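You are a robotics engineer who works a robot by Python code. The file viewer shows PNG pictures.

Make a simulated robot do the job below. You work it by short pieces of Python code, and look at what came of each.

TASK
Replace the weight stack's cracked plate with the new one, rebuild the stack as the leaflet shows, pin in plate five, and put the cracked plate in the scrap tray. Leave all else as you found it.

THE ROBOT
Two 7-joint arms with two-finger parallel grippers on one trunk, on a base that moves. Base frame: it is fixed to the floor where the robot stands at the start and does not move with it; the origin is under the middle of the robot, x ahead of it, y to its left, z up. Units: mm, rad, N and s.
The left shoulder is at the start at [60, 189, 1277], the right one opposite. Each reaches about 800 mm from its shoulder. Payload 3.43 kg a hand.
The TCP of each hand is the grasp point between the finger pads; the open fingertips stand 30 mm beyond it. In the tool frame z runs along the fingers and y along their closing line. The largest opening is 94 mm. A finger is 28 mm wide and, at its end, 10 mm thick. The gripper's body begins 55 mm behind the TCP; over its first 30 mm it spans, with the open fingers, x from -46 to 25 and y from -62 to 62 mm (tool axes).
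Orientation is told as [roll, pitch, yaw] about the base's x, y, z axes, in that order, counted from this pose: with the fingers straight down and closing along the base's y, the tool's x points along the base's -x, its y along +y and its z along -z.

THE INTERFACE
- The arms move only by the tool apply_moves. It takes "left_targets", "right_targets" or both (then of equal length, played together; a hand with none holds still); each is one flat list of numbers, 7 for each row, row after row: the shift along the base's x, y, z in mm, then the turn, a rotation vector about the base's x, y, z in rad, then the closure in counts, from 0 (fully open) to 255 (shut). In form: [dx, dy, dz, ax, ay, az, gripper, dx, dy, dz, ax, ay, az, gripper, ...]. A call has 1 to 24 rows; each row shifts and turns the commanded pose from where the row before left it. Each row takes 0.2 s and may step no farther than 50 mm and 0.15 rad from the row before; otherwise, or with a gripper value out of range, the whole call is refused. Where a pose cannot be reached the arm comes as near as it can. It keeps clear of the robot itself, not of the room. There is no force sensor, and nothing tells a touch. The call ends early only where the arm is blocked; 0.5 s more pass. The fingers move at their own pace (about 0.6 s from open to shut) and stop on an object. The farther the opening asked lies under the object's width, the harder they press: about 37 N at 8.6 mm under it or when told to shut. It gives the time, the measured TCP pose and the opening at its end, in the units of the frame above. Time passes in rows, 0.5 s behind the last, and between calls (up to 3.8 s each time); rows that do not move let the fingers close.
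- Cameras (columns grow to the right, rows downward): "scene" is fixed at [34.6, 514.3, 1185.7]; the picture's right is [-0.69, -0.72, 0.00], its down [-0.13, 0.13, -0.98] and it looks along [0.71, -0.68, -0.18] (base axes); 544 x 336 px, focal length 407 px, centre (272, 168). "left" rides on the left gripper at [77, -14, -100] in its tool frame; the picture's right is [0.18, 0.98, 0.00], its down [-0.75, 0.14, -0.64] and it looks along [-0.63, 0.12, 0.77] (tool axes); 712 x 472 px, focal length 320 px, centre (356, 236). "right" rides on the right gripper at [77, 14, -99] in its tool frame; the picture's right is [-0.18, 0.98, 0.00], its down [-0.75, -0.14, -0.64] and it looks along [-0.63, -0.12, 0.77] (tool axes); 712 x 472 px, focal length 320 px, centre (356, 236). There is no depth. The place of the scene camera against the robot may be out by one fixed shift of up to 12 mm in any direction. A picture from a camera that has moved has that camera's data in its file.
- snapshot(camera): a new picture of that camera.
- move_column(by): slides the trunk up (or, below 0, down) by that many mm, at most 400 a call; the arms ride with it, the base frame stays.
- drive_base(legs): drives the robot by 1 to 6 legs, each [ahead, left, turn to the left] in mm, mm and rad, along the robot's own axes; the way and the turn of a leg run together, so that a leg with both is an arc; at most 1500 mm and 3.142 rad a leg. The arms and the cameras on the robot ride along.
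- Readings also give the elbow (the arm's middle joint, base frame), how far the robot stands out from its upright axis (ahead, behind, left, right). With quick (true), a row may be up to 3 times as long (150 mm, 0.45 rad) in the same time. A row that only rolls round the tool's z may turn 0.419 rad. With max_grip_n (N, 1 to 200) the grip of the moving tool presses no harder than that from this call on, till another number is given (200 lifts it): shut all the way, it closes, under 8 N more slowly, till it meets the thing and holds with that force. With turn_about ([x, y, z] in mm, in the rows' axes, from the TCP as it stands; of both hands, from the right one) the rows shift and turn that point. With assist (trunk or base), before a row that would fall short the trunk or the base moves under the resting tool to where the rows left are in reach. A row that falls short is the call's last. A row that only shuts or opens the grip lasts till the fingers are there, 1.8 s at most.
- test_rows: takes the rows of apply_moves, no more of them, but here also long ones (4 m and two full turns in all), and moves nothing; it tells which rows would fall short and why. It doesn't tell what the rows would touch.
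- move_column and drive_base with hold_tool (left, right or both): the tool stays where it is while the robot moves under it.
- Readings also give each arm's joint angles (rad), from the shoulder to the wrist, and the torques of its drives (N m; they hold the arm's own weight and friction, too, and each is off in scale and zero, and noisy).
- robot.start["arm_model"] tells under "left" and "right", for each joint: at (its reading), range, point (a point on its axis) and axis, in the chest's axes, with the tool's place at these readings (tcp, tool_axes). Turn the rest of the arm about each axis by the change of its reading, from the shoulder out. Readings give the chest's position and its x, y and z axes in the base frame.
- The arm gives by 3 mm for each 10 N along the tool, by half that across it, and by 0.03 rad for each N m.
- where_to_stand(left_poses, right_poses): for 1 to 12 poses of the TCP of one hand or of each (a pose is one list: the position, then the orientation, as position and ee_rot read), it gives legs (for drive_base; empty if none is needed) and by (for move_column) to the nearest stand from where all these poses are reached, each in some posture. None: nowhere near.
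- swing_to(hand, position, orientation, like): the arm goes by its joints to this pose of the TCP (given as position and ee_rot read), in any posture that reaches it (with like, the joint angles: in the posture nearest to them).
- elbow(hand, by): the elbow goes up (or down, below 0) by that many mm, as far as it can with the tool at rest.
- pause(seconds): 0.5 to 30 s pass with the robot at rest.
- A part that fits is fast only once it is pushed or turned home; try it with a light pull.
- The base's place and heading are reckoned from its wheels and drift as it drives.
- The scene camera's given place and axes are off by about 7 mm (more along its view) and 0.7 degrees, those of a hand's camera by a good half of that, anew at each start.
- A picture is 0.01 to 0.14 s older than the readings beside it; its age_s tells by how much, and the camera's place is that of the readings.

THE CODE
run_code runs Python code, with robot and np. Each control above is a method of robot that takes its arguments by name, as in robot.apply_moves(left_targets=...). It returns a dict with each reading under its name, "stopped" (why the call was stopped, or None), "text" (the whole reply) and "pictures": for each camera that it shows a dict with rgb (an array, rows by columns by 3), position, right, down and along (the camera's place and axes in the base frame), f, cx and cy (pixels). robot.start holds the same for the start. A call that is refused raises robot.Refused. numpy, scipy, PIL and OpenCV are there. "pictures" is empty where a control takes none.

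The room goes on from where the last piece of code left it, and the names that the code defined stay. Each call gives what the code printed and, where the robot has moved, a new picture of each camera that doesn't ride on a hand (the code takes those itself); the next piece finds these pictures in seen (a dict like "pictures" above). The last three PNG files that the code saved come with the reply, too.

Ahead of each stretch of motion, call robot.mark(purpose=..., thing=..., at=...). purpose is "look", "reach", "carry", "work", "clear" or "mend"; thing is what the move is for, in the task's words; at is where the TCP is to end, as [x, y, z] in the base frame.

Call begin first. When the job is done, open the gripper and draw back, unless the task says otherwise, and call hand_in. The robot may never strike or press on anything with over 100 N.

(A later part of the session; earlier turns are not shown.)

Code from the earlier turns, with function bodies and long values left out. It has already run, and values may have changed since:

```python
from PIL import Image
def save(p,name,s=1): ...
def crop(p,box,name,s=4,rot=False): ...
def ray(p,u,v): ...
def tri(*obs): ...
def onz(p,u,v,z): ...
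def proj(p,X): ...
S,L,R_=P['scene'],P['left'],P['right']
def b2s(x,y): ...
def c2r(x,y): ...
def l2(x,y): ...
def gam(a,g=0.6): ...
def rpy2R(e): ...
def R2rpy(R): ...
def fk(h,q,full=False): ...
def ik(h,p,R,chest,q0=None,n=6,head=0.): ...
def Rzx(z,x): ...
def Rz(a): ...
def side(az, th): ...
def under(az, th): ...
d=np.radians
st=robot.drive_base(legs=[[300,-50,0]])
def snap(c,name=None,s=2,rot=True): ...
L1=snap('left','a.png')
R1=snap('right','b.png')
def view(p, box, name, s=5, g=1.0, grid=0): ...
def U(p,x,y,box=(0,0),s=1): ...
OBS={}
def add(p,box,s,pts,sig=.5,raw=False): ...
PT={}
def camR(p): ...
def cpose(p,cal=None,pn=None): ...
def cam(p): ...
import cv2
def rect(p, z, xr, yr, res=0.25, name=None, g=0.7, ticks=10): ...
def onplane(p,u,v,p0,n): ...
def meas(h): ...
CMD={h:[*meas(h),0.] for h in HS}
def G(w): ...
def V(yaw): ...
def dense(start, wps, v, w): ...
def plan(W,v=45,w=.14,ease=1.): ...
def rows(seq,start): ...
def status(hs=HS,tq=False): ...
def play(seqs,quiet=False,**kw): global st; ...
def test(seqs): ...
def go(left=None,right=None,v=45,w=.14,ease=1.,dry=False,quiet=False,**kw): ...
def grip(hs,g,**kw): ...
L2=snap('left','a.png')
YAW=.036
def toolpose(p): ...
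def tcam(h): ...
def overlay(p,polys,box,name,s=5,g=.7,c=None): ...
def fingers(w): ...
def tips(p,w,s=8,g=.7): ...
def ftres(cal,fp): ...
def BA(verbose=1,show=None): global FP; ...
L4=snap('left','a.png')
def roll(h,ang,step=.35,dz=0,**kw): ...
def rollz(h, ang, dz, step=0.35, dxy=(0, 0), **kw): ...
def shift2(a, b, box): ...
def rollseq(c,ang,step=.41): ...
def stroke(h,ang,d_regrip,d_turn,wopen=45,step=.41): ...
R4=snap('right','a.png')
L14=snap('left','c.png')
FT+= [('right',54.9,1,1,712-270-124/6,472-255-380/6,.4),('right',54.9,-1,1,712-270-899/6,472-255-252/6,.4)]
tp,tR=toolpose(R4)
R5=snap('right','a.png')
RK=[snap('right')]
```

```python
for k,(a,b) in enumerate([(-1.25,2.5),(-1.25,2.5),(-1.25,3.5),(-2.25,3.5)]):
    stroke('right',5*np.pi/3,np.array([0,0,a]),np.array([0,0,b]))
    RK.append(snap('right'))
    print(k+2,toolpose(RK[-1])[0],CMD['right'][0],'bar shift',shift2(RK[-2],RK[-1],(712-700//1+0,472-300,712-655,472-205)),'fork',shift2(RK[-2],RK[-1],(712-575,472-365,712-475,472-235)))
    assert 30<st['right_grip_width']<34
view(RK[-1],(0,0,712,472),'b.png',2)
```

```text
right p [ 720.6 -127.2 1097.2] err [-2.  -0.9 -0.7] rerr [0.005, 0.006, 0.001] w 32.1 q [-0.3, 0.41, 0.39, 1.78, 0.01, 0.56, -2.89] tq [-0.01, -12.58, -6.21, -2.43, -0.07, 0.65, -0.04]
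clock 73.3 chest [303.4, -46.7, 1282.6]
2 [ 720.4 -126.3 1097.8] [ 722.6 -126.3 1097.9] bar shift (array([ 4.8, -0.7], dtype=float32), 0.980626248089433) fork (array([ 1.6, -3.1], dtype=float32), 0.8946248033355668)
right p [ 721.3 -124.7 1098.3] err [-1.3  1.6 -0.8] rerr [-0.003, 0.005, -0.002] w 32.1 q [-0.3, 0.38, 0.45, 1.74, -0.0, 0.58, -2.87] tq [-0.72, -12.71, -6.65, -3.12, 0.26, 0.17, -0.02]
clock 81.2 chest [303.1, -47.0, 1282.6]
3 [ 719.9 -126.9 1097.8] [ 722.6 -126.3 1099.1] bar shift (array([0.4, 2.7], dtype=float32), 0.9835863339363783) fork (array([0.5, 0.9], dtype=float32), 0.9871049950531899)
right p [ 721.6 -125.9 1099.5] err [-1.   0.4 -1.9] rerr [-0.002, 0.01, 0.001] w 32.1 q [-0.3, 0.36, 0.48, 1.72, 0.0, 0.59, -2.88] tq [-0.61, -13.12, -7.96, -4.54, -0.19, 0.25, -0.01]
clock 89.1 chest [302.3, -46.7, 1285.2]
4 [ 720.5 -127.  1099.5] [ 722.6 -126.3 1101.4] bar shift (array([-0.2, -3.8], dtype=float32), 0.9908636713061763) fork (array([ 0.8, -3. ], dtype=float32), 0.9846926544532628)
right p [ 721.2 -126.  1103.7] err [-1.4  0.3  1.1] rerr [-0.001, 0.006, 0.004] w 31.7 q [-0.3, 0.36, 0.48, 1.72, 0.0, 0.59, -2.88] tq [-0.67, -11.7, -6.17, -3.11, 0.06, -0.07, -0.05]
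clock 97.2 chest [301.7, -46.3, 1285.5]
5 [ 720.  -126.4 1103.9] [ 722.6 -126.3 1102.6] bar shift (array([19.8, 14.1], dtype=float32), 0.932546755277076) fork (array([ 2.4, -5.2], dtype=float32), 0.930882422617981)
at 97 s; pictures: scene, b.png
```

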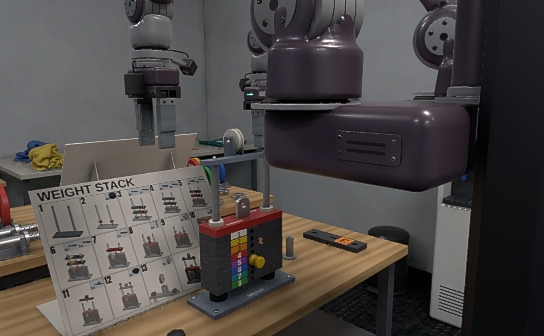

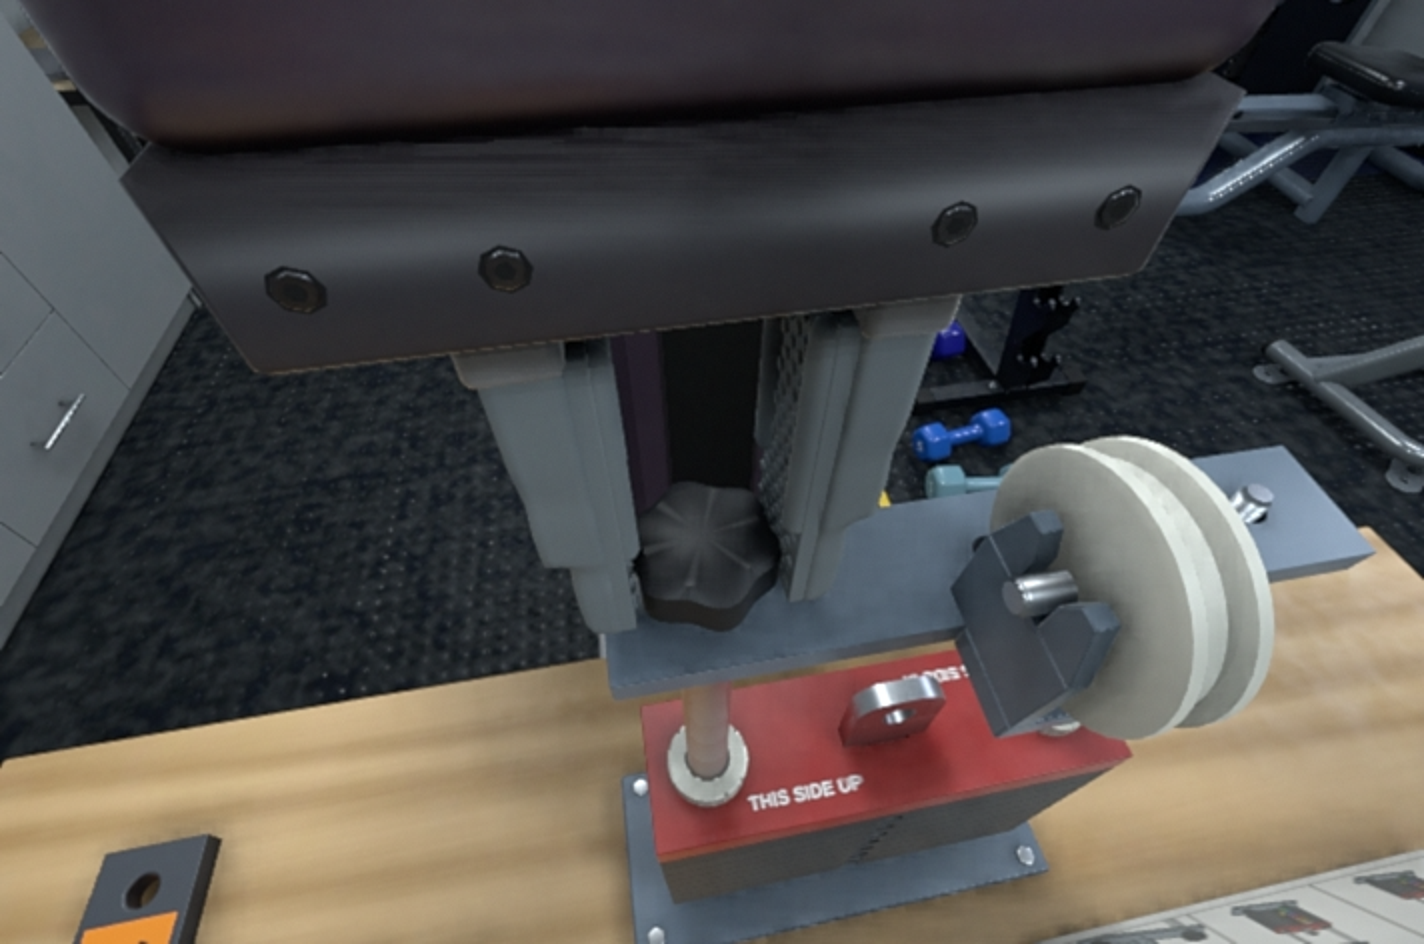

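```python
KRfree=[np.array(CMD['right'][0]),np.array(CMD['right'][1])]
def knob_in_tool(h,xy):
    o,dd=ray(tcam(h),712-xy[0]/2,472-xy[1]/2);return o+dd*(0-o[0])/dd[0]
print(knob_in_tool('right',(703,542)),knob_in_tool('right',(703,536)),knob_in_tool('left',(697,533)))
p0=CMD['right'][0]
robot.mark(purpose="carry",thing="right knob",at=[815,-362,774])
W=[dict(p=p0+[0,0,35],v=20,r=15),dict(p=[790,-340,1090],R=V(1.6),r=80),dict(p=[817,-362,830],R=V(YAW)),dict(p=[817,-362,790],v=18)]
go(right=W,dry=True)
go(right=W)
R6=snap('right','a.png')
```

```text
[ 0.  -0.1 21.4] [ 0.  -0.1 19.1] [ 0.   0.8 18.5]
28 rows: every row is in reach
right p [ 813.6 -360.3  790.4] err [-3.4  1.7  0.4] rerr [-0.001, -0.002, 0.005] w 31.7 q [0.27, 1.51, 0.31, 0.79, 0.0, 0.52, -0.31] tq [0.24, -15.91, -6.48, -3.17, 0.05, 0.12, -0.04]
clock 104.4 chest [303.3, -48.5, 1277.9]
at 104 s; pictures: scene, a.png
```

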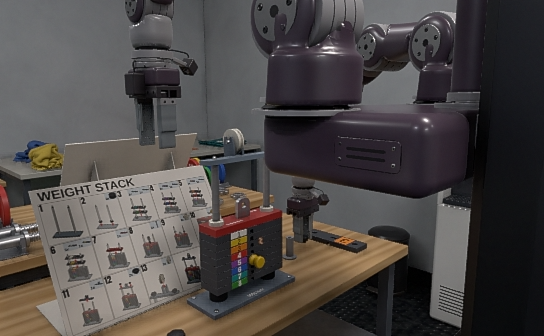

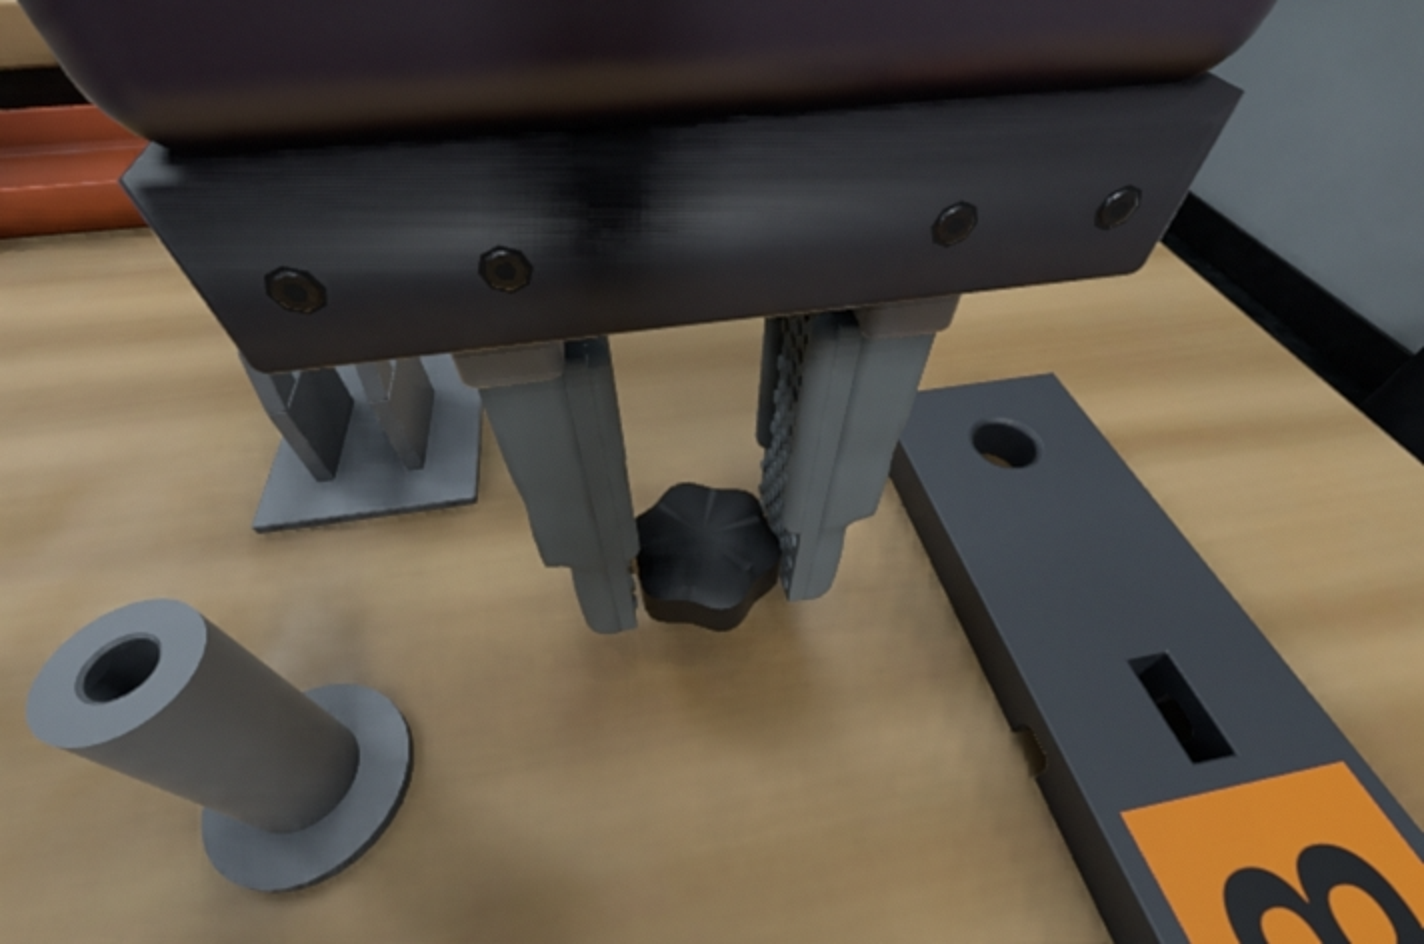

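```python
add(R6,(0,0),2,{'ph':(118,668),'hp1':(253,527),'hp2':(476,498),'n2':(1053,373),'nh_far':(1006,444),'lab1':(1121,813),'lab2':(1342,762)},.7)
add(RK[0],(0,0),2,{'barBR':(604,652),'barFL':(1297,429),'barBL':(1397,536),'redBL':(1140,750),'redBR':(656,850),'redFR':(638,702),'bushR':(707,757),'sFR':(638,784),'sBR':(654,936),'sBL':(1030,854),'n3':(95,851),'n4':(200,832),'nh_near':(131,889)},.8)
BA(show=['ph','hp1','hp2','n1','n2','n3','n4','nh_far','nh_near','lab1','lab2','lab3','lab4','kL','kR','bushL','bushR','baseFLb'])
c=cam(R6);zt=np.mean([PT[k][2] for k in ('n2','nh_far','lab1','lab2')]);print(zt,toolpose(R6)[0])
for xy in [(1128,661),(1167,652),(1236,755),(1194,764),(972,432),(1042,457),(995,419),(1018,469)]: print(onz(*U(c,*xy,(0,0),2),zt))
n=np.array([-np.sin(.05),np.cos(.05),0]);p1=(PT['n1']+PT['n4'])/2
for xy in [(890,476),(1107,940),(1013,732),(1036,780),(1030,727),(1048,768)]: print('side',onplane(*U(c,*xy,(0,0),2),p1,n))
for xy in [(76,685),(160,648),(105,702),(130,634),(28,705),(207,630)]: print('ph',onz(*U(c,*xy,(0,0),2),PT['ph'][2]))
```

```text
0 left rms 0.27 [] [-0.083, -0.5395, -0.3746, -0.0002, 0.0004, -0.0003]
1 right rms 0.33 [] [0.8343, 0.5675, -0.0273, -0.0003, 0.0001, 0.0005]
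2 scene rms 0.39 [('n2', [-1.4, -0.3])] 0
4 right rms 0.30 [] [-0.3574, -0.064, 0.1895, 0.0002, -0.0009, -0.0001]
3 left rms 0.47 [('redFL', [0.1, -1.3])] [0.4022, 0.0626, -0.1112, -0.0002, 0.0001, -0.0002]
5 left rms 0.44 [('barFL', [1.3, -0.2])] [-0.1014, 1.0947, -0.1999, -0.0002, -0.0002, 0.0012]
8 left rms 0.37 [] [-0.4373, 0.525, 0.7315, 0.0001, -0.0012, 0.0012]
24 left rms 0.14 [] [0.0696, 0.6405, 0.1277, -0.0004, -0.0, 0.0003]
28 right rms 0.25 [] [0.4753, -0.7437, 0.2256, 0.0002, -0.0001, 0.001]
36 right rms 0.28 [] [0.2228, 0.3406, 0.768, 0.0003, 0.0006, -0.0008]
31 right rms 1.45 [('barBR', [-0.4, -7.0])] [0.1762, -0.3671, -0.0718, -0.0006, 0.0007, 0.0003]
left [-1.4526, -1.2797, 4.8245, 0.007, -0.0088, -0.0023]
right [-1.1327, -1.6945, 1.7629, 0.0002, -0.005, 0.0005]
scene [-0.0577, -2.7078, 0.8283, 0.0074, 0.0008, 0.0056]
stand [-4.9235, 1.1425, -0.001]
finger [13.62, 29.68, 0.88] [-1.2 -0.1  1.6 -0.3 -0.5  0.6 -0.2  3.6 -0.3 -0.9  0.2  0.8  0.3 -1.2 -0.  -1.6  0.5  0.9  0.4 -0.6  1.5  0.3  0.1 -0.7 -1.5  0.9 -1.5 -1.1  0.8  0.8  0.1
 -0.5  1.8]
baseFLb [666.   70.3 740.8] [0.8 0.9 1.7]
bushL [716.8  22.9 927.6] [0.5 0.4 1.2]
bushR [ 721.9 -127.1  927. ] [0.4 0.5 1.2]
hp1 [ 854.7 -243.3  744.1] [0.7 0.6 1.3]
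hp2 [ 856.8 -302.5  743.5] [0.8 0.6 1.4]
kL [ 715.6   22.5 1077.4] [0.4 0.4 1. ]
kR [ 720.2 -127.2 1077.3] [0.4 0.4 1. ]
lab1 [ 753.2 -432.6  755.8] [0.6 1.1 1.8]
lab2 [ 754.9 -479.2  757.6] [0.7 1.5 1.8]
lab3 [ 711.  -482.7  755.9] [0.8 1.4 1.9]
lab4 [ 708.3 -435.8  754.2] [0.7 1.3 1.9]
n1 [ 868.1 -423.7  754.6] [1.1 1.3 1.9]
n2 [ 870.  -479.4  756.5] [1.1 1.3 1.6]
n3 [ 672.2 -487.9  755.4] [0.7 1.2 1.6]
n4 [ 669.8 -430.6  756. ] [0.8 1.2 1.8]
nh_far [ 844.6 -452.   756.1] [1.  1.1 1.6]
nh_near [ 695.2 -459.   755.3] [0.7 1.1 1.6]
ph [ 785.6 -274.7  800.7] [0.5 0.5 1.1]
756.4961590073475 [ 814.8 -362.2  791.8]
[ 780.3 -450.1  756.5]
[ 780.9 -459.7  756.5]
[ 759.2 -460.3  756.5]
[ 758.9 -451.1  756.5]
[ 850.  -444.4  756.5]
[ 838.2 -459.7  756.5]
[ 854.  -453.1  756.5]
[ 835.1 -451.1  756.5]
side [ 849.1 -423.1  741.7]
side [ 735.4 -428.8  737.7]
side [ 773.8 -426.9  740.5]
side [ 763.6 -427.4  740.3]
side [ 772.3 -427.   748.4]
side [ 764.1 -427.4  747.4]
ph [ 783.7 -270.   800.7]
ph [ 787.9 -279.3  800.7]
ph [ 780.6 -275.1  800.7]
ph [ 790.9 -274.1  800.7]
ph [ 781.7 -264.9  800.7]
ph [ 789.9 -285.1  800.7]
at 104 s; pictures: none, as the robot has not moved
```

```python
del OBS[(RK[0]['id'],'barBR')]
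go(right=[dict(p=CMD['right'][0]+[0,0,-13.2])],v=8)
KRtab=[np.array(CMD['right'][0]),np.array(CMD['right'][1])]
R7=snap('right')
robot.mark(purpose="clear",thing="right knob",at=[800,-400,830])
grip('right',G(48),quiet=True)
R8=snap('right')
Image.fromarray(np.hstack([np.array(view(p,(260,200,440,340),None,4,.6)) for p in (R7,R8)])).save('b.png')
```

```text
right p [ 814.4 -360.1  777.7] err [-2.6  1.9  0.9] rerr [-0.001, -0.004, 0.005] w 31.7 q [0.27, 1.57, 0.29, 0.74, 0.0, 0.53, -0.31] tq [-0.07, -16.28, -6.24, -2.95, -0.01, 0.0, -0.03]
clock 105.6 chest [303.3, -48.5, 1277.9]
at 106 s; pictures: scene, b.png
```

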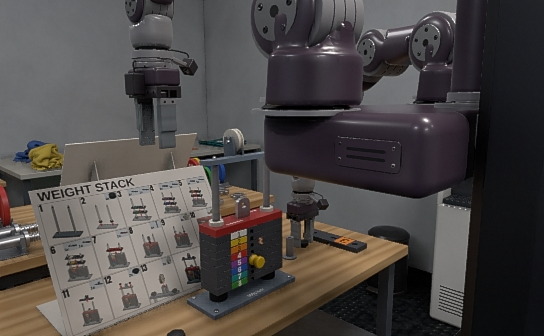

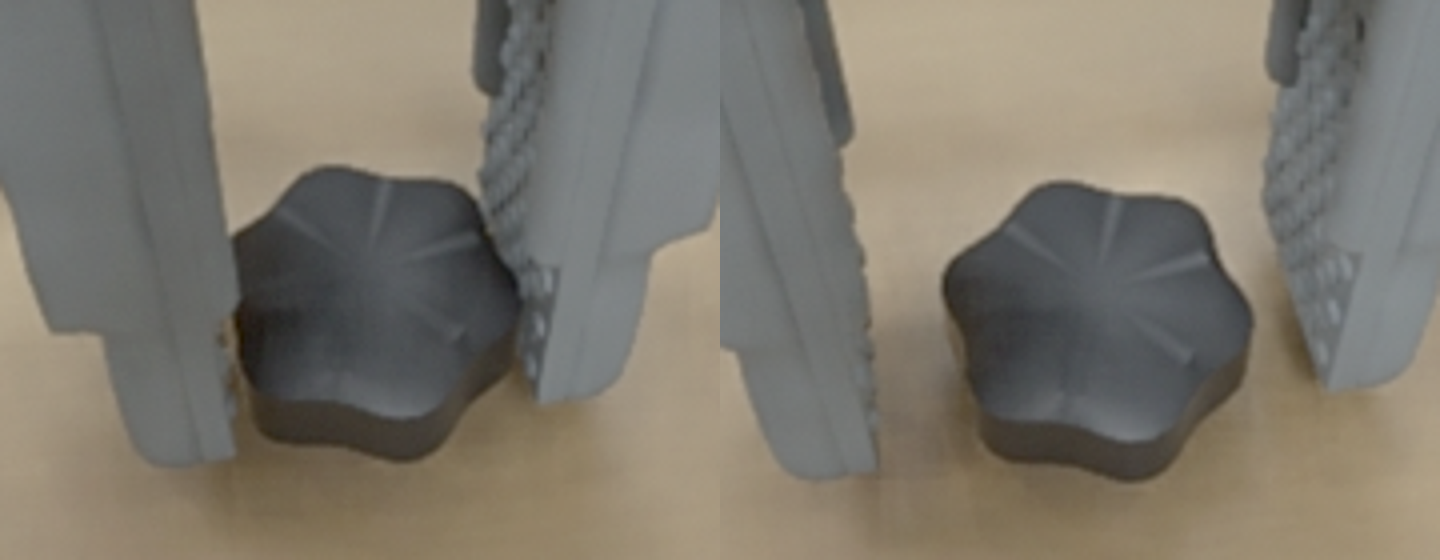

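```python
robot.mark(purpose="reach",thing="new plate",at=[770,-455.5,774])
p0=CMD['right'][0]
go(right=[dict(p=p0+[0,0,42],v=25,r=25,g=G(55)),dict(p=[772.5,-457,818],R=V(.048),g=G(76),r=22),dict(p=[772.5,-457,773.5],v=18)])
R9=snap('right','a.png')
```

```text
right p [ 770.9 -457.5  773.6] err [-1.6 -0.5  0.1] rerr [0.004, 0.002, 0.003] w 75.6 q [0.49, 1.57, 0.3, 0.75, 0.0, 0.52, -0.55] tq [-0.43, -16.37, -5.92, -2.84, -0.11, -0.06, 0.01]
clock 108.2 chest [303.1, -48.9, 1277.9]
at 108 s; pictures: scene, a.png
```

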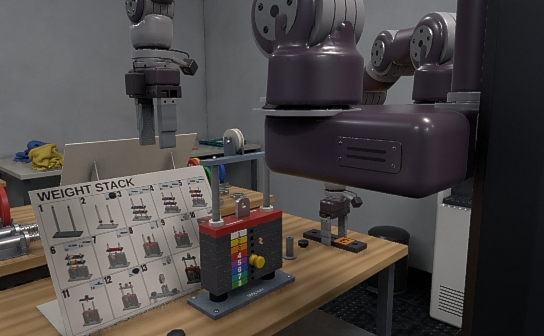

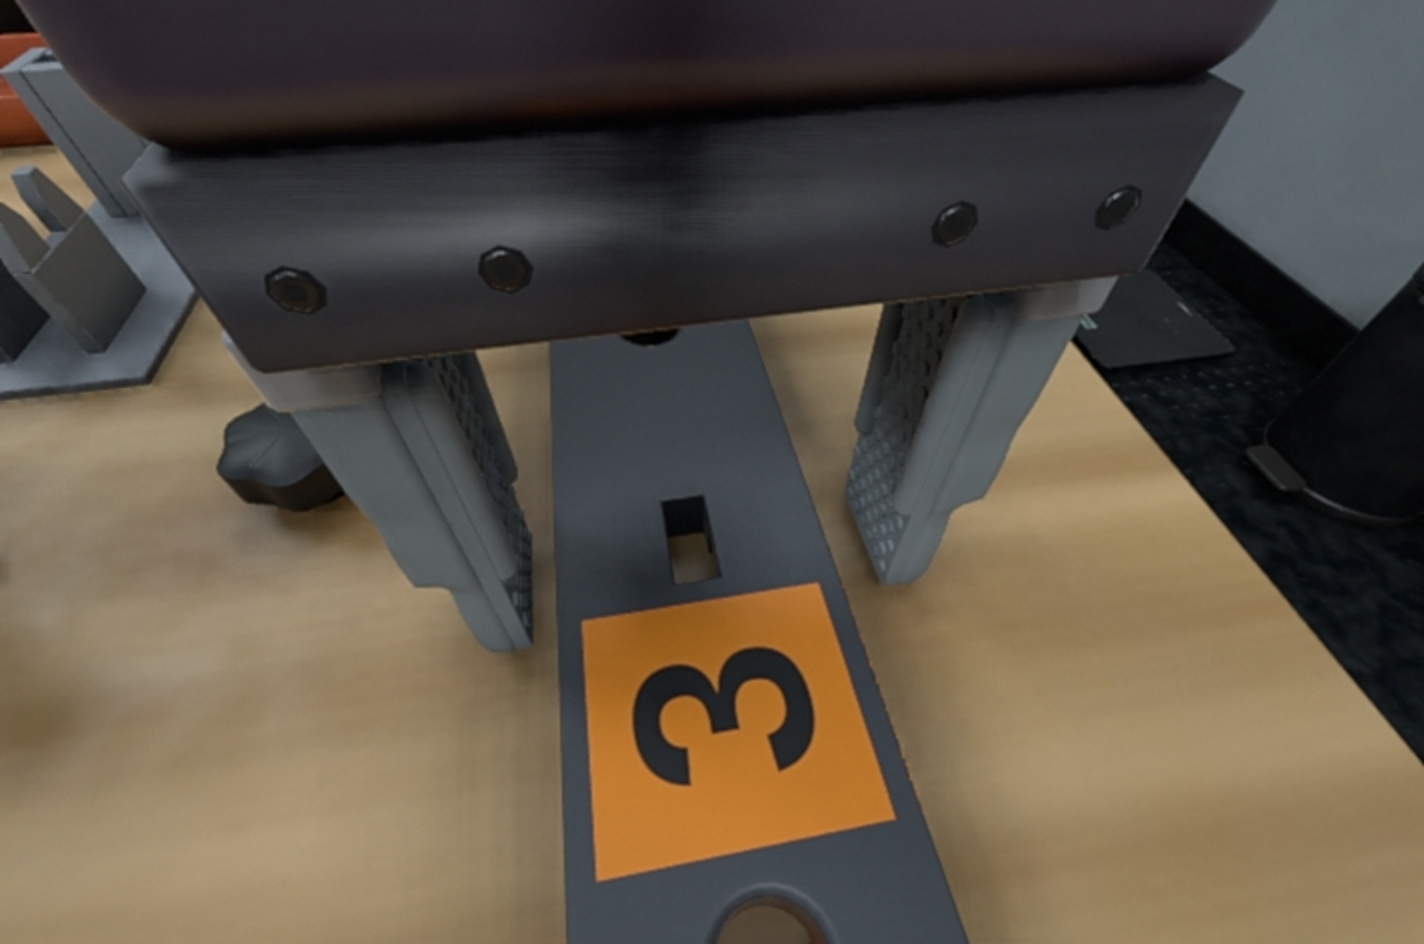

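```python
add(R9,(0,0),2,{'lab1':(581,621),'lab2':(819,582),'lab3':(897,819),'lab4':(597,882),'hp2':(152,378),'sl1':(660,501),'sl2':(705,495),'sl3':(722,577),'sl4':(673,586)},.6)
add(R6,(0,0),2,{'sl1':(1128,661),'sl2':(1167,652),'sl3':(1236,755),'sl4':(1194,764)},.6)
BA(show=['lab1','lab2','lab3','lab4','sl1','sl2','sl3','sl4','hp2','kL','kR'])
tp,tR=toolpose(R9);print(tp)
for n in ['lab1','lab2','lab3','lab4','sl1','sl2','sl3','sl4']: print(n,tR.T@(PT[n]-tp))
zt=(tR.T@(PT['lab1']-tp))[2]
for xy in [(551,345),(556,600),(567,940),(749,322),(838,575),(968,940)]: print(onz(tcam('right'),712-xy[0]/2,472-xy[1]/2,zt))
def ikb(h,p,R,ch,branch):
    q0=[0,1,.5,1.3,1.3*branch,1.*branch-0,0.1] if branch>0 else [0,1,.5,1.3,-1.8,-1,-2.8]
    if branch>0: q0[5]=.8
    e,q=ik(h,p,R,np.array(ch,float),q0=q0,n=1);return round(e,1),np.round(q,2).tolist()
for zc in (1280,1180):
  for th in (25,35):
    for n,(h,p,az) in {'R stack p3':('right',[720,-110,880],90),'R stack top':('right',[720,-110,1110],90),'R B':('right',[722,-370,765],90),'R A':('right',[635,-370,765],90),'L blk':('left',[717,5,895],-90),'L top':('left',[717,5,1190],-90)}.items():
        R=side(d(az)+YAW,d(th));print(zc,th,n,ikb(h,p,R,(303,-48,zc),1),ikb(h,p,R,(303,-48,zc),-1))
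```

```text
0 left rms 0.28 [] [-0.076, -0.5526, -0.2576, -0.0003, 0.0007, -0.0002]
1 right rms 0.34 [] [0.9111, 0.5499, 0.2445, -0.0008, 0.0005, 0.0006]
2 scene rms 0.38 [('n2', [-1.4, -0.2])] 0
4 right rms 0.30 [] [-0.3289, -0.0495, 0.1698, 0.0002, -0.0008, -0.0]
3 left rms 0.56 [('redFL', [0.1, -1.3]), ('lab2', [-0.0, -1.4])] [0.3756, 0.0184, -0.0584, 0.0, 0.0002, -0.0002]
5 left rms 0.43 [('barFL', [1.2, -0.2])] [-0.0129, 0.9687, -0.1958, 0.0002, -0.0003, 0.001]
8 left rms 0.36 [] [-0.565, 0.3042, 0.7107, -0.0002, -0.0014, 0.0007]
24 left rms 0.15 [] [0.0583, 0.7427, 0.155, -0.0004, -0.0, 0.0003]
28 right rms 0.27 [] [0.5803, -1.1617, 0.1405, 0.0, -0.0003, 0.0006]
36 right rms 0.32 [] [0.5598, 0.0667, 1.4027, 0.0002, 0.0004, -0.0001]
31 right rms 0.42 [] [0.0369, 0.0588, 0.0422, 0.0002, -0.0001, 0.0005]
39 right rms 0.27 [] [-1.1538, 0.4149, -0.8294, -0.0002, 0.0004, -0.001]
left [-1.5231, -1.2924, 4.9577, 0.0071, -0.0082, -0.0027]
right [-1.2157, -1.5957, 1.8169, 0.0009, -0.0044, 0.0002]
scene [0.0364, -3.6699, 1.6726, 0.0062, 0.0003, 0.0055]
stand [-4.3959, 1.2755, -0.0013]
finger [13.61, 29.68, 0.85] [-1.3  0.   1.6 -0.2 -0.5  0.4 -0.3  3.5 -0.2 -0.8  0.2  0.7  0.2 -1.2  0.  -1.5  0.5  0.8  0.4 -0.6  1.5  0.4  0.  -0.9 -1.4  0.8 -1.4 -1.   1.   0.7  0.1
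 -0.5  1.7]
hp2 [ 857.8 -302.3  742.1] [0.7 0.6 1.2]
kL [ 715.7   22.8 1077.4] [0.4 0.4 0.9]
kR [ 720.4 -127.  1077.1] [0.4 0.4 1. ]
lab1 [ 753.2 -431.4  756.6] [0.6 0.6 1.2]
lab2 [ 755.4 -479.5  756.3] [0.6 0.8 1.2]
lab3 [ 711.3 -481.6  756.3] [0.6 0.9 1.5]
lab4 [ 709.  -433.5  756.4] [0.5 0.6 1.2]
sl1 [ 780.2 -449.1  756.8] [0.7 0.7 1.2]
sl2 [ 781.2 -459.4  755.8] [0.7 0.7 1.2]
sl3 [ 759.5 -460.1  755.7] [0.6 0.7 1.2]
sl4 [ 758.8 -450.   756.5] [0.6 0.7 1.2]
[ 770.5 -457.5  774.6]
lab1 [15.8 26.9 18.1]
lab2 [ 16.2 -21.3  18.2]
lab3 [ 60.3 -21.1  18.4]
lab4 [60.1 27.1 18.5]
sl1 [-10.2   7.8  17.8]
sl2 [-10.7  -2.5  18.7]
sl3 [11.  -2.1 18.9]
sl4 [11.2  8.  18.1]
[-70.6  30.4  18.1]
[10.4 31.6 18.1]
[66.4 31.9 18.1]
[-70.7 -26.6  18.1]
[ 15.3 -25.7  18.1]
[ 77.2 -25.3  18.1]
1280 25 R stack p3 (np.float64(39.5), [0.11, 1.6, -0.22, 1.75, 1.44, 0.94, 0.0]) (np.float64(0.0), [0.16, 1.37, 0.53, 1.09, -1.83, -1.17, -2.98])
1280 25 R stack top (np.float64(48.1), [0.08, 0.88, -0.22, 2.24, 1.37, 0.94, 0.24]) (np.float64(0.0), [0.16, 0.62, 0.53, 1.67, -1.9, -1.22, -2.81])
1280 25 R B (np.float64(82.5), [0.68, 1.92, -0.22, 1.18, 0.87, 0.94, 0.17]) (np.float64(38.0), [0.72, 2.29, -0.22, 0.34, -2.41, -1.53, -2.64])
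1280 25 R A (np.float64(62.4), [0.83, 1.92, -0.22, 1.33, 0.75, 0.94, 0.04]) (np.float64(6.5), [0.85, 2.36, -0.22, 0.34, -2.53, -1.64, -2.75])
1280 25 L blk (np.float64(38.7), [0.09, 1.55, -0.21, 1.83, 1.54, 0.94, -0.03]) (np.float64(0.0), [0.14, 1.18, 0.81, 1.0, -1.74, -1.15, -2.98])
1280 25 L top (np.float64(48.7), [0.05, 0.62, -0.22, 2.34, 1.4, 0.94, 0.43]) (np.float64(0.0), [0.14, 0.39, 0.47, 1.84, -1.86, -1.22, -2.66])
1280 35 R stack p3 (np.float64(5.0), [0.1, 1.6, -0.21, 1.72, 1.41, 0.94, 0.04]) (np.float64(0.0), [0.11, 1.24, 0.58, 1.19, -1.81, -0.99, -2.98])
1280 35 R stack top (np.float64(16.7), [0.08, 0.87, -0.22, 2.2, 1.28, 0.94, 0.32]) (np.float64(0.0), [0.11, 0.54, 0.5, 1.73, -1.95, -1.06, -2.72])
1280 35 R B (np.float64(53.0), [0.66, 1.92, -0.22, 1.12, 0.8, 0.94, 0.23]) (np.float64(17.4), [0.69, 2.27, -0.22, 0.34, -2.48, -1.46, -2.61])
1280 35 R A (np.float64(31.7), [0.81, 1.92, -0.22, 1.28, 0.7, 0.94, 0.1]) (np.float64(0.0), [0.82, 1.93, 0.15, 0.65, -2.55, -1.29, -2.86])
1280 35 L blk (np.float64(3.8), [0.08, 1.54, -0.2, 1.82, 1.54, 0.94, -0.03]) (np.float64(0.0), [0.09, 1.07, 0.81, 1.13, -1.72, -0.97, -2.98])
1280 35 L top (np.float64(20.4), [0.05, 0.61, -0.21, 2.29, 1.27, 0.94, 0.53]) (np.float64(0.0), [0.09, 0.33, 0.42, 1.87, -1.95, -1.08, -2.53])
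1180 25 R stack p3 (np.float64(40.7), [0.1, 1.29, -0.22, 2.02, 1.43, 0.94, 0.04]) (np.float64(0.0), [0.16, 1.0, 0.59, 1.39, -1.84, -1.17, -2.97])
1180 25 R stack top (np.float64(60.2), [0.05, 0.56, -0.22, 2.32, 1.31, 0.94, 0.5]) (np.float64(0.0), [0.16, 0.39, 0.42, 1.78, -1.96, -1.3, -2.59])
1180 25 R B (np.float64(75.5), [0.68, 1.62, -0.22, 1.51, 0.88, 0.94, 0.13]) (np.float64(0.0), [0.72, 1.94, -0.01, 0.52, -2.42, -1.65, -2.65])
1180 25 R A (np.float64(54.9), [0.83, 1.63, -0.22, 1.66, 0.75, 0.94, 0.01]) (np.float64(0.0), [0.85, 1.59, 0.31, 0.89, -2.52, -1.42, -2.92])
1180 25 L blk (np.float64(39.2), [0.08, 1.24, -0.21, 2.09, 1.52, 0.94, 0.03]) (np.float64(0.0), [0.14, 0.86, 0.74, 1.39, -1.74, -1.15, -2.98])
1180 25 L top (np.float64(61.6), [0.01, 0.33, -0.21, 2.33, 1.31, 0.94, 0.75]) (np.float64(0.0), [0.14, 0.21, 0.34, 1.86, -1.95, -1.32, -2.38])
1180 35 R stack p3 (np.float64(6.6), [0.1, 1.29, -0.21, 1.99, 1.39, 0.94, 0.09]) (np.float64(0.0), [0.11, 0.89, 0.6, 1.47, -1.84, -1.0, -2.93])
1180 35 R stack top (np.float64(33.9), [0.05, 0.56, -0.22, 2.26, 1.18, 0.94, 0.6]) (np.float64(0.0), [0.11, 0.33, 0.38, 1.81, -2.06, -1.16, -2.47])
1180 35 R B (np.float64(45.5), [0.67, 1.62, -0.22, 1.46, 0.81, 0.94, 0.2]) (np.float64(0.0), [0.69, 1.64, 0.19, 0.76, -2.46, -1.36, -2.73])
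1180 35 R A (np.float64(24.1), [0.81, 1.62, -0.22, 1.62, 0.71, 0.94, 0.07]) (np.float64(0.0), [0.82, 1.41, 0.41, 1.04, -2.53, -1.18, -2.94])
1180 35 L blk (np.float64(4.5), [0.08, 1.24, -0.21, 2.07, 1.5, 0.94, 0.05]) (np.float64(0.0), [0.09, 0.81, 0.64, 1.55, -1.73, -0.98, -2.97])
1180 35 L top (np.float64(40.8), [0.01, 0.33, -0.22, 2.27, 1.15, 0.94, 0.87]) (np.float64(0.0), [0.09, 0.17, 0.29, 1.85, -2.08, -1.21, -2.23])
at 108 s; pictures: none, as the robot has not moved
```

```python
go(right=[dict(p=CMD['right'][0]+[0,2.8,0],R=V(.045))],quiet=True,ease=0)
grip('right',255)
assert 54<st['right_grip_width']<60
R10=snap('right')
robot.mark(purpose="carry",thing="new plate",at=[722,-320,774])
p0=CMD['right'][0]
go(right=[dict(p=p0+[0,0,38],v=18,r=15),dict(p=[724,-321,812],R=V(YAW-np.pi/2),r=12),dict(p=[724,-321,786],v=14)],v=35,w=.13)
R11=snap('right','a.png');TQ_loaded=(np.array(st['right_joint torques']),np.array(st['right_joint angles']))
```

```text
right p [ 771.6 -454.7  774.7] err [-0.9 -0.5  1.2] rerr [-0.002, 0.003, 0.0] w 57.7 q [0.49, 1.56, 0.31, 0.76, -0.0, 0.51, -0.53] tq [-0.14, -17.5, -7.05, -3.53, 0.01, 0.45, -0.05]
clock 109.7 chest [303.4, -49.1, 1277.8]
right p [ 722.7 -320.7  786.6] err [-1.3  0.3  0.6] rerr [-0.005, 0.004, 0.009] w 57.7 q [0.22, 1.23, 0.62, 1.13, -0.04, 0.16, 1.34] tq [-0.45, -18.61, -7.01, -1.97, 0.04, 0.16, -0.05]
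clock 113.6 chest [303.8, -47.6, 1277.7]
at 114 s; pictures: scene, a.png
```

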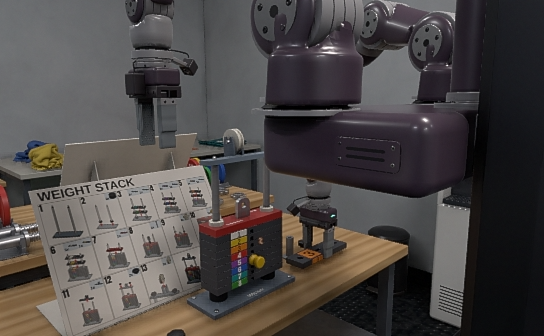

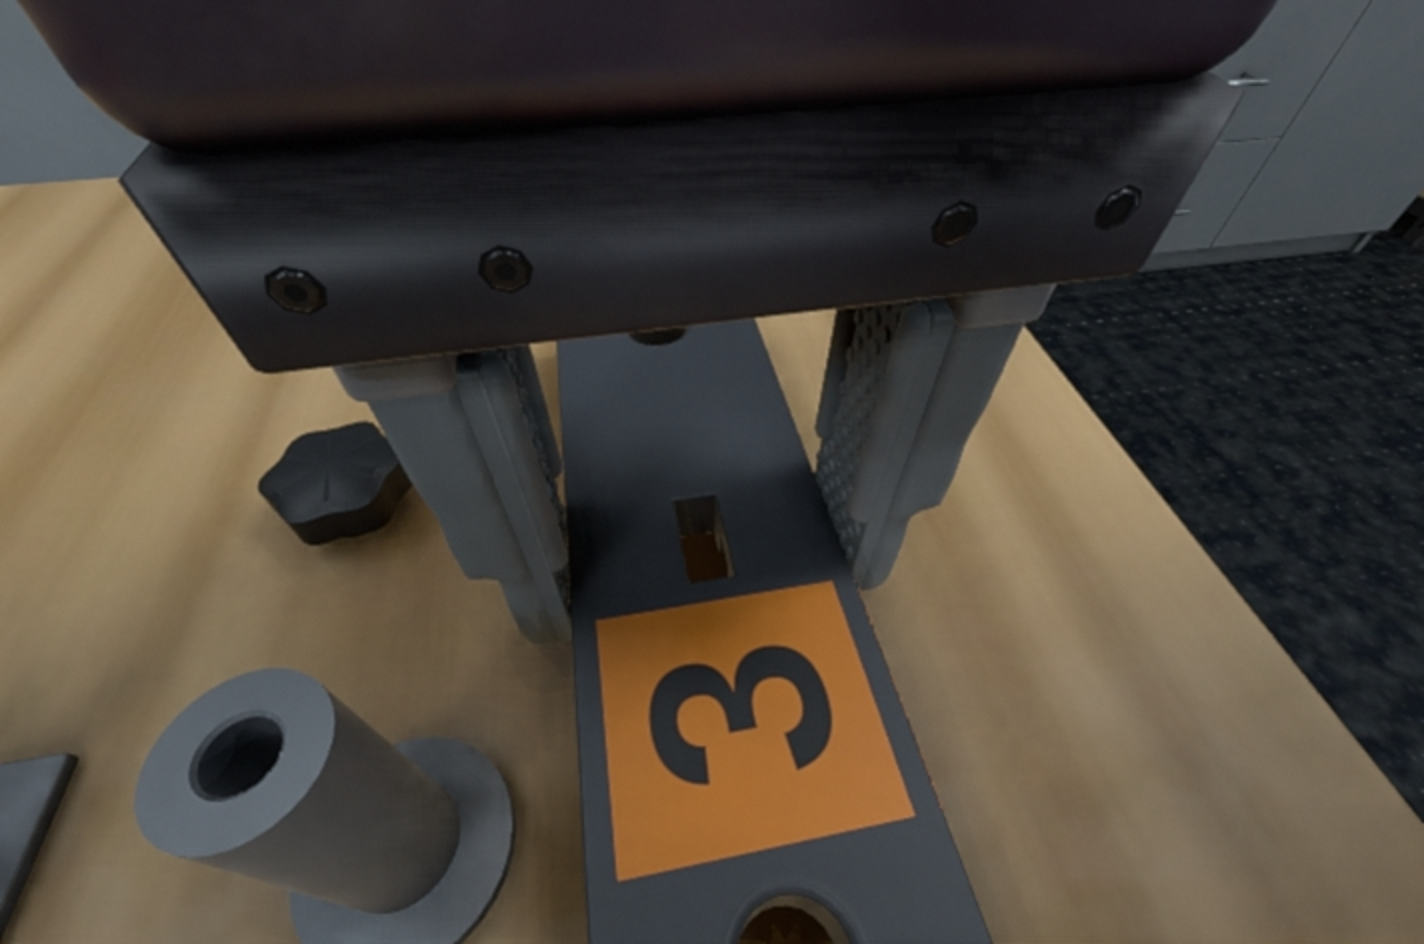

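```python
go(right=[dict(p=[724,-321,773])],v=8)
robot.mark(purpose="clear",thing="new plate",at=[700,-300,850])
grip('right',G(74))
R12=snap('right','a.png')
print(TQ_loaded)
q=TQ_loaded[1];P_,Rt,pts=fk('right',q,True);print('levers',[round(float(np.hypot(*(P_-pts[i])[:2]))) for i in (1,2,3,5)])
print(R11['position'],R12['position'],shift2(R11,R12,(712-460,472-440,712-295,472-290)))
```

```text
right p [ 722.4 -321.5  774.1] err [-1.6 -0.5  1.1] rerr [-0.003, 0.001, -0.001] w 57.7 q [0.23, 1.28, 0.61, 1.09, -0.02, 0.16, 1.32] tq [-0.19, -18.13, -6.49, -2.2, -0.41, 0.22, 0.11]
clock 114.6 chest [303.5, -47.4, 1277.7]
right p [ 722.6 -321.3  774. ] err [-1.4 -0.3  1. ] rerr [-0.003, 0.003, -0.001] w 73.9 q [0.23, 1.28, 0.61, 1.09, -0.02, 0.17, 1.32] tq [-0.17, -14.6, -4.66, -1.08, 0.01, -0.02, -0.03]
clock 115.4 chest [303.9, -48.5, 1277.7]
(array([ -0.5, -18.6,  -7. ,  -2. ,   0. ,   0.2,  -0.1]), array([ 0.2,  1.2,  0.6,  1.1, -0. ,  0.2,  1.3]))
levers [370, 221, 78, 1]
[ 733.9 -243.   883.6] [ 735.9 -244.2  873.5] (array([-0.7,  1.8], dtype=float32), 0.9853210607359859)
at 115 s; pictures: scene, a.png
```

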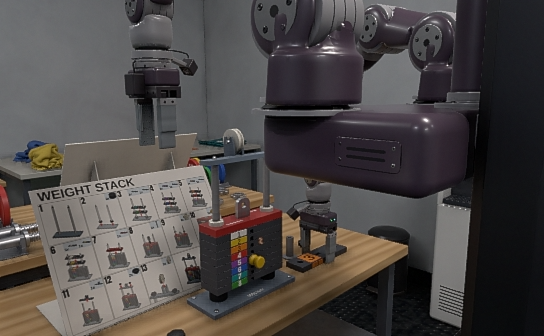

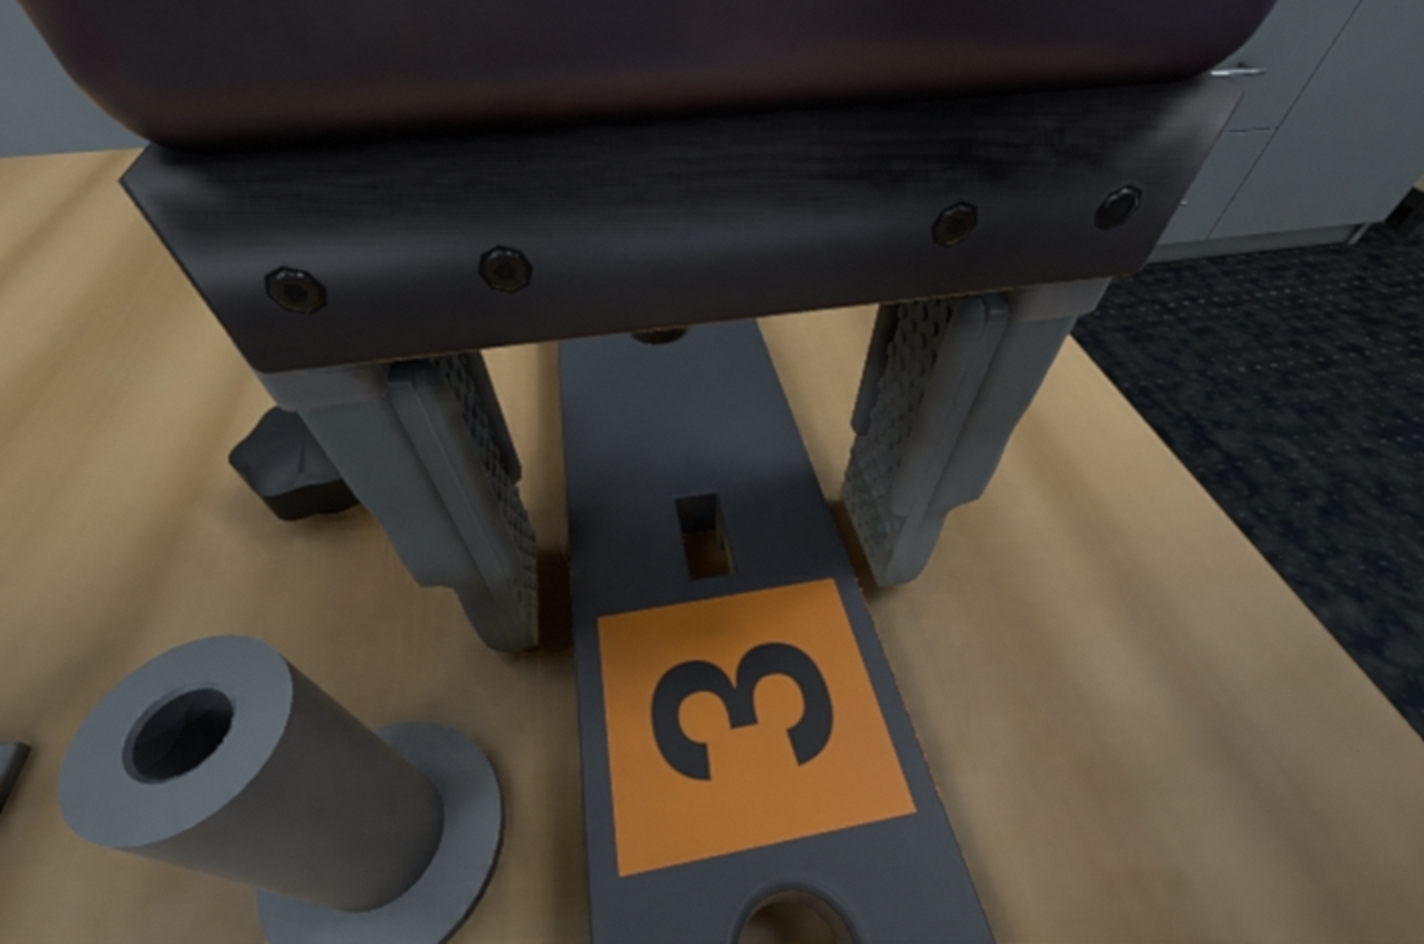

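```python
# rectify the leaflet from the side view
A_=tri(U(cam(L1),468/2,648/2),U(cam(R1),95/2,779/2),U(cam(L14),859/2,663/2))
print(A_)
TR=tri(U(cam(R1),265,86,(220,170),7),(cam(S),20+1275/7,150+107/7),U(cam(L2),302/2,444/2));print(TR)
TL=tri((cam(S),20+55/7,150+285/7),U(cam(L14),1308/2,486/2));print(TL)
BLp,TRp,TLp=A_[0],TR[0],TL[0]
def leaf(p,u0,u1,v0,v1,res=.12,g=.8):
    eu=TRp-TLp;Lu=np.linalg.norm(eu);eu/=Lu;ev=BLp-TLp;ev-=eu*(ev@eu);ev/=np.linalg.norm(ev)
    Uu,Vv=np.meshgrid(np.arange(u0,u1,res),np.arange(v0,v1,res));uv=proj(cam(p),TLp+Uu[...,None]*eu+Vv[...,None]*ev)-.5
    return cv2.remap(gam(p['rgb'],g),uv[...,0].astype(np.float32),uv[...,1].astype(np.float32),cv2.INTER_CUBIC)
Image.fromarray(leaf(L2,160,420,110,315,.18)).save('a.png')
Image.fromarray(np.hstack([np.array(view(p,b,None,12,.5)) for p,b in ((L4,(230,385,300,440)),(RK[0],(410,390,480,445)))])).save('b.png')
```

```text
(array([788.4, 312.8, 741.3]), array([1.8, 1.1, 0.8]))
(array([ 950.6, -103.3, 1005.2]), array([0.5, 0.6, 0.5]))
(array([ 938.5,  316.4, 1005.9]), array([0.4, 0.4]))
at 115 s; pictures: a.png, b.png
```

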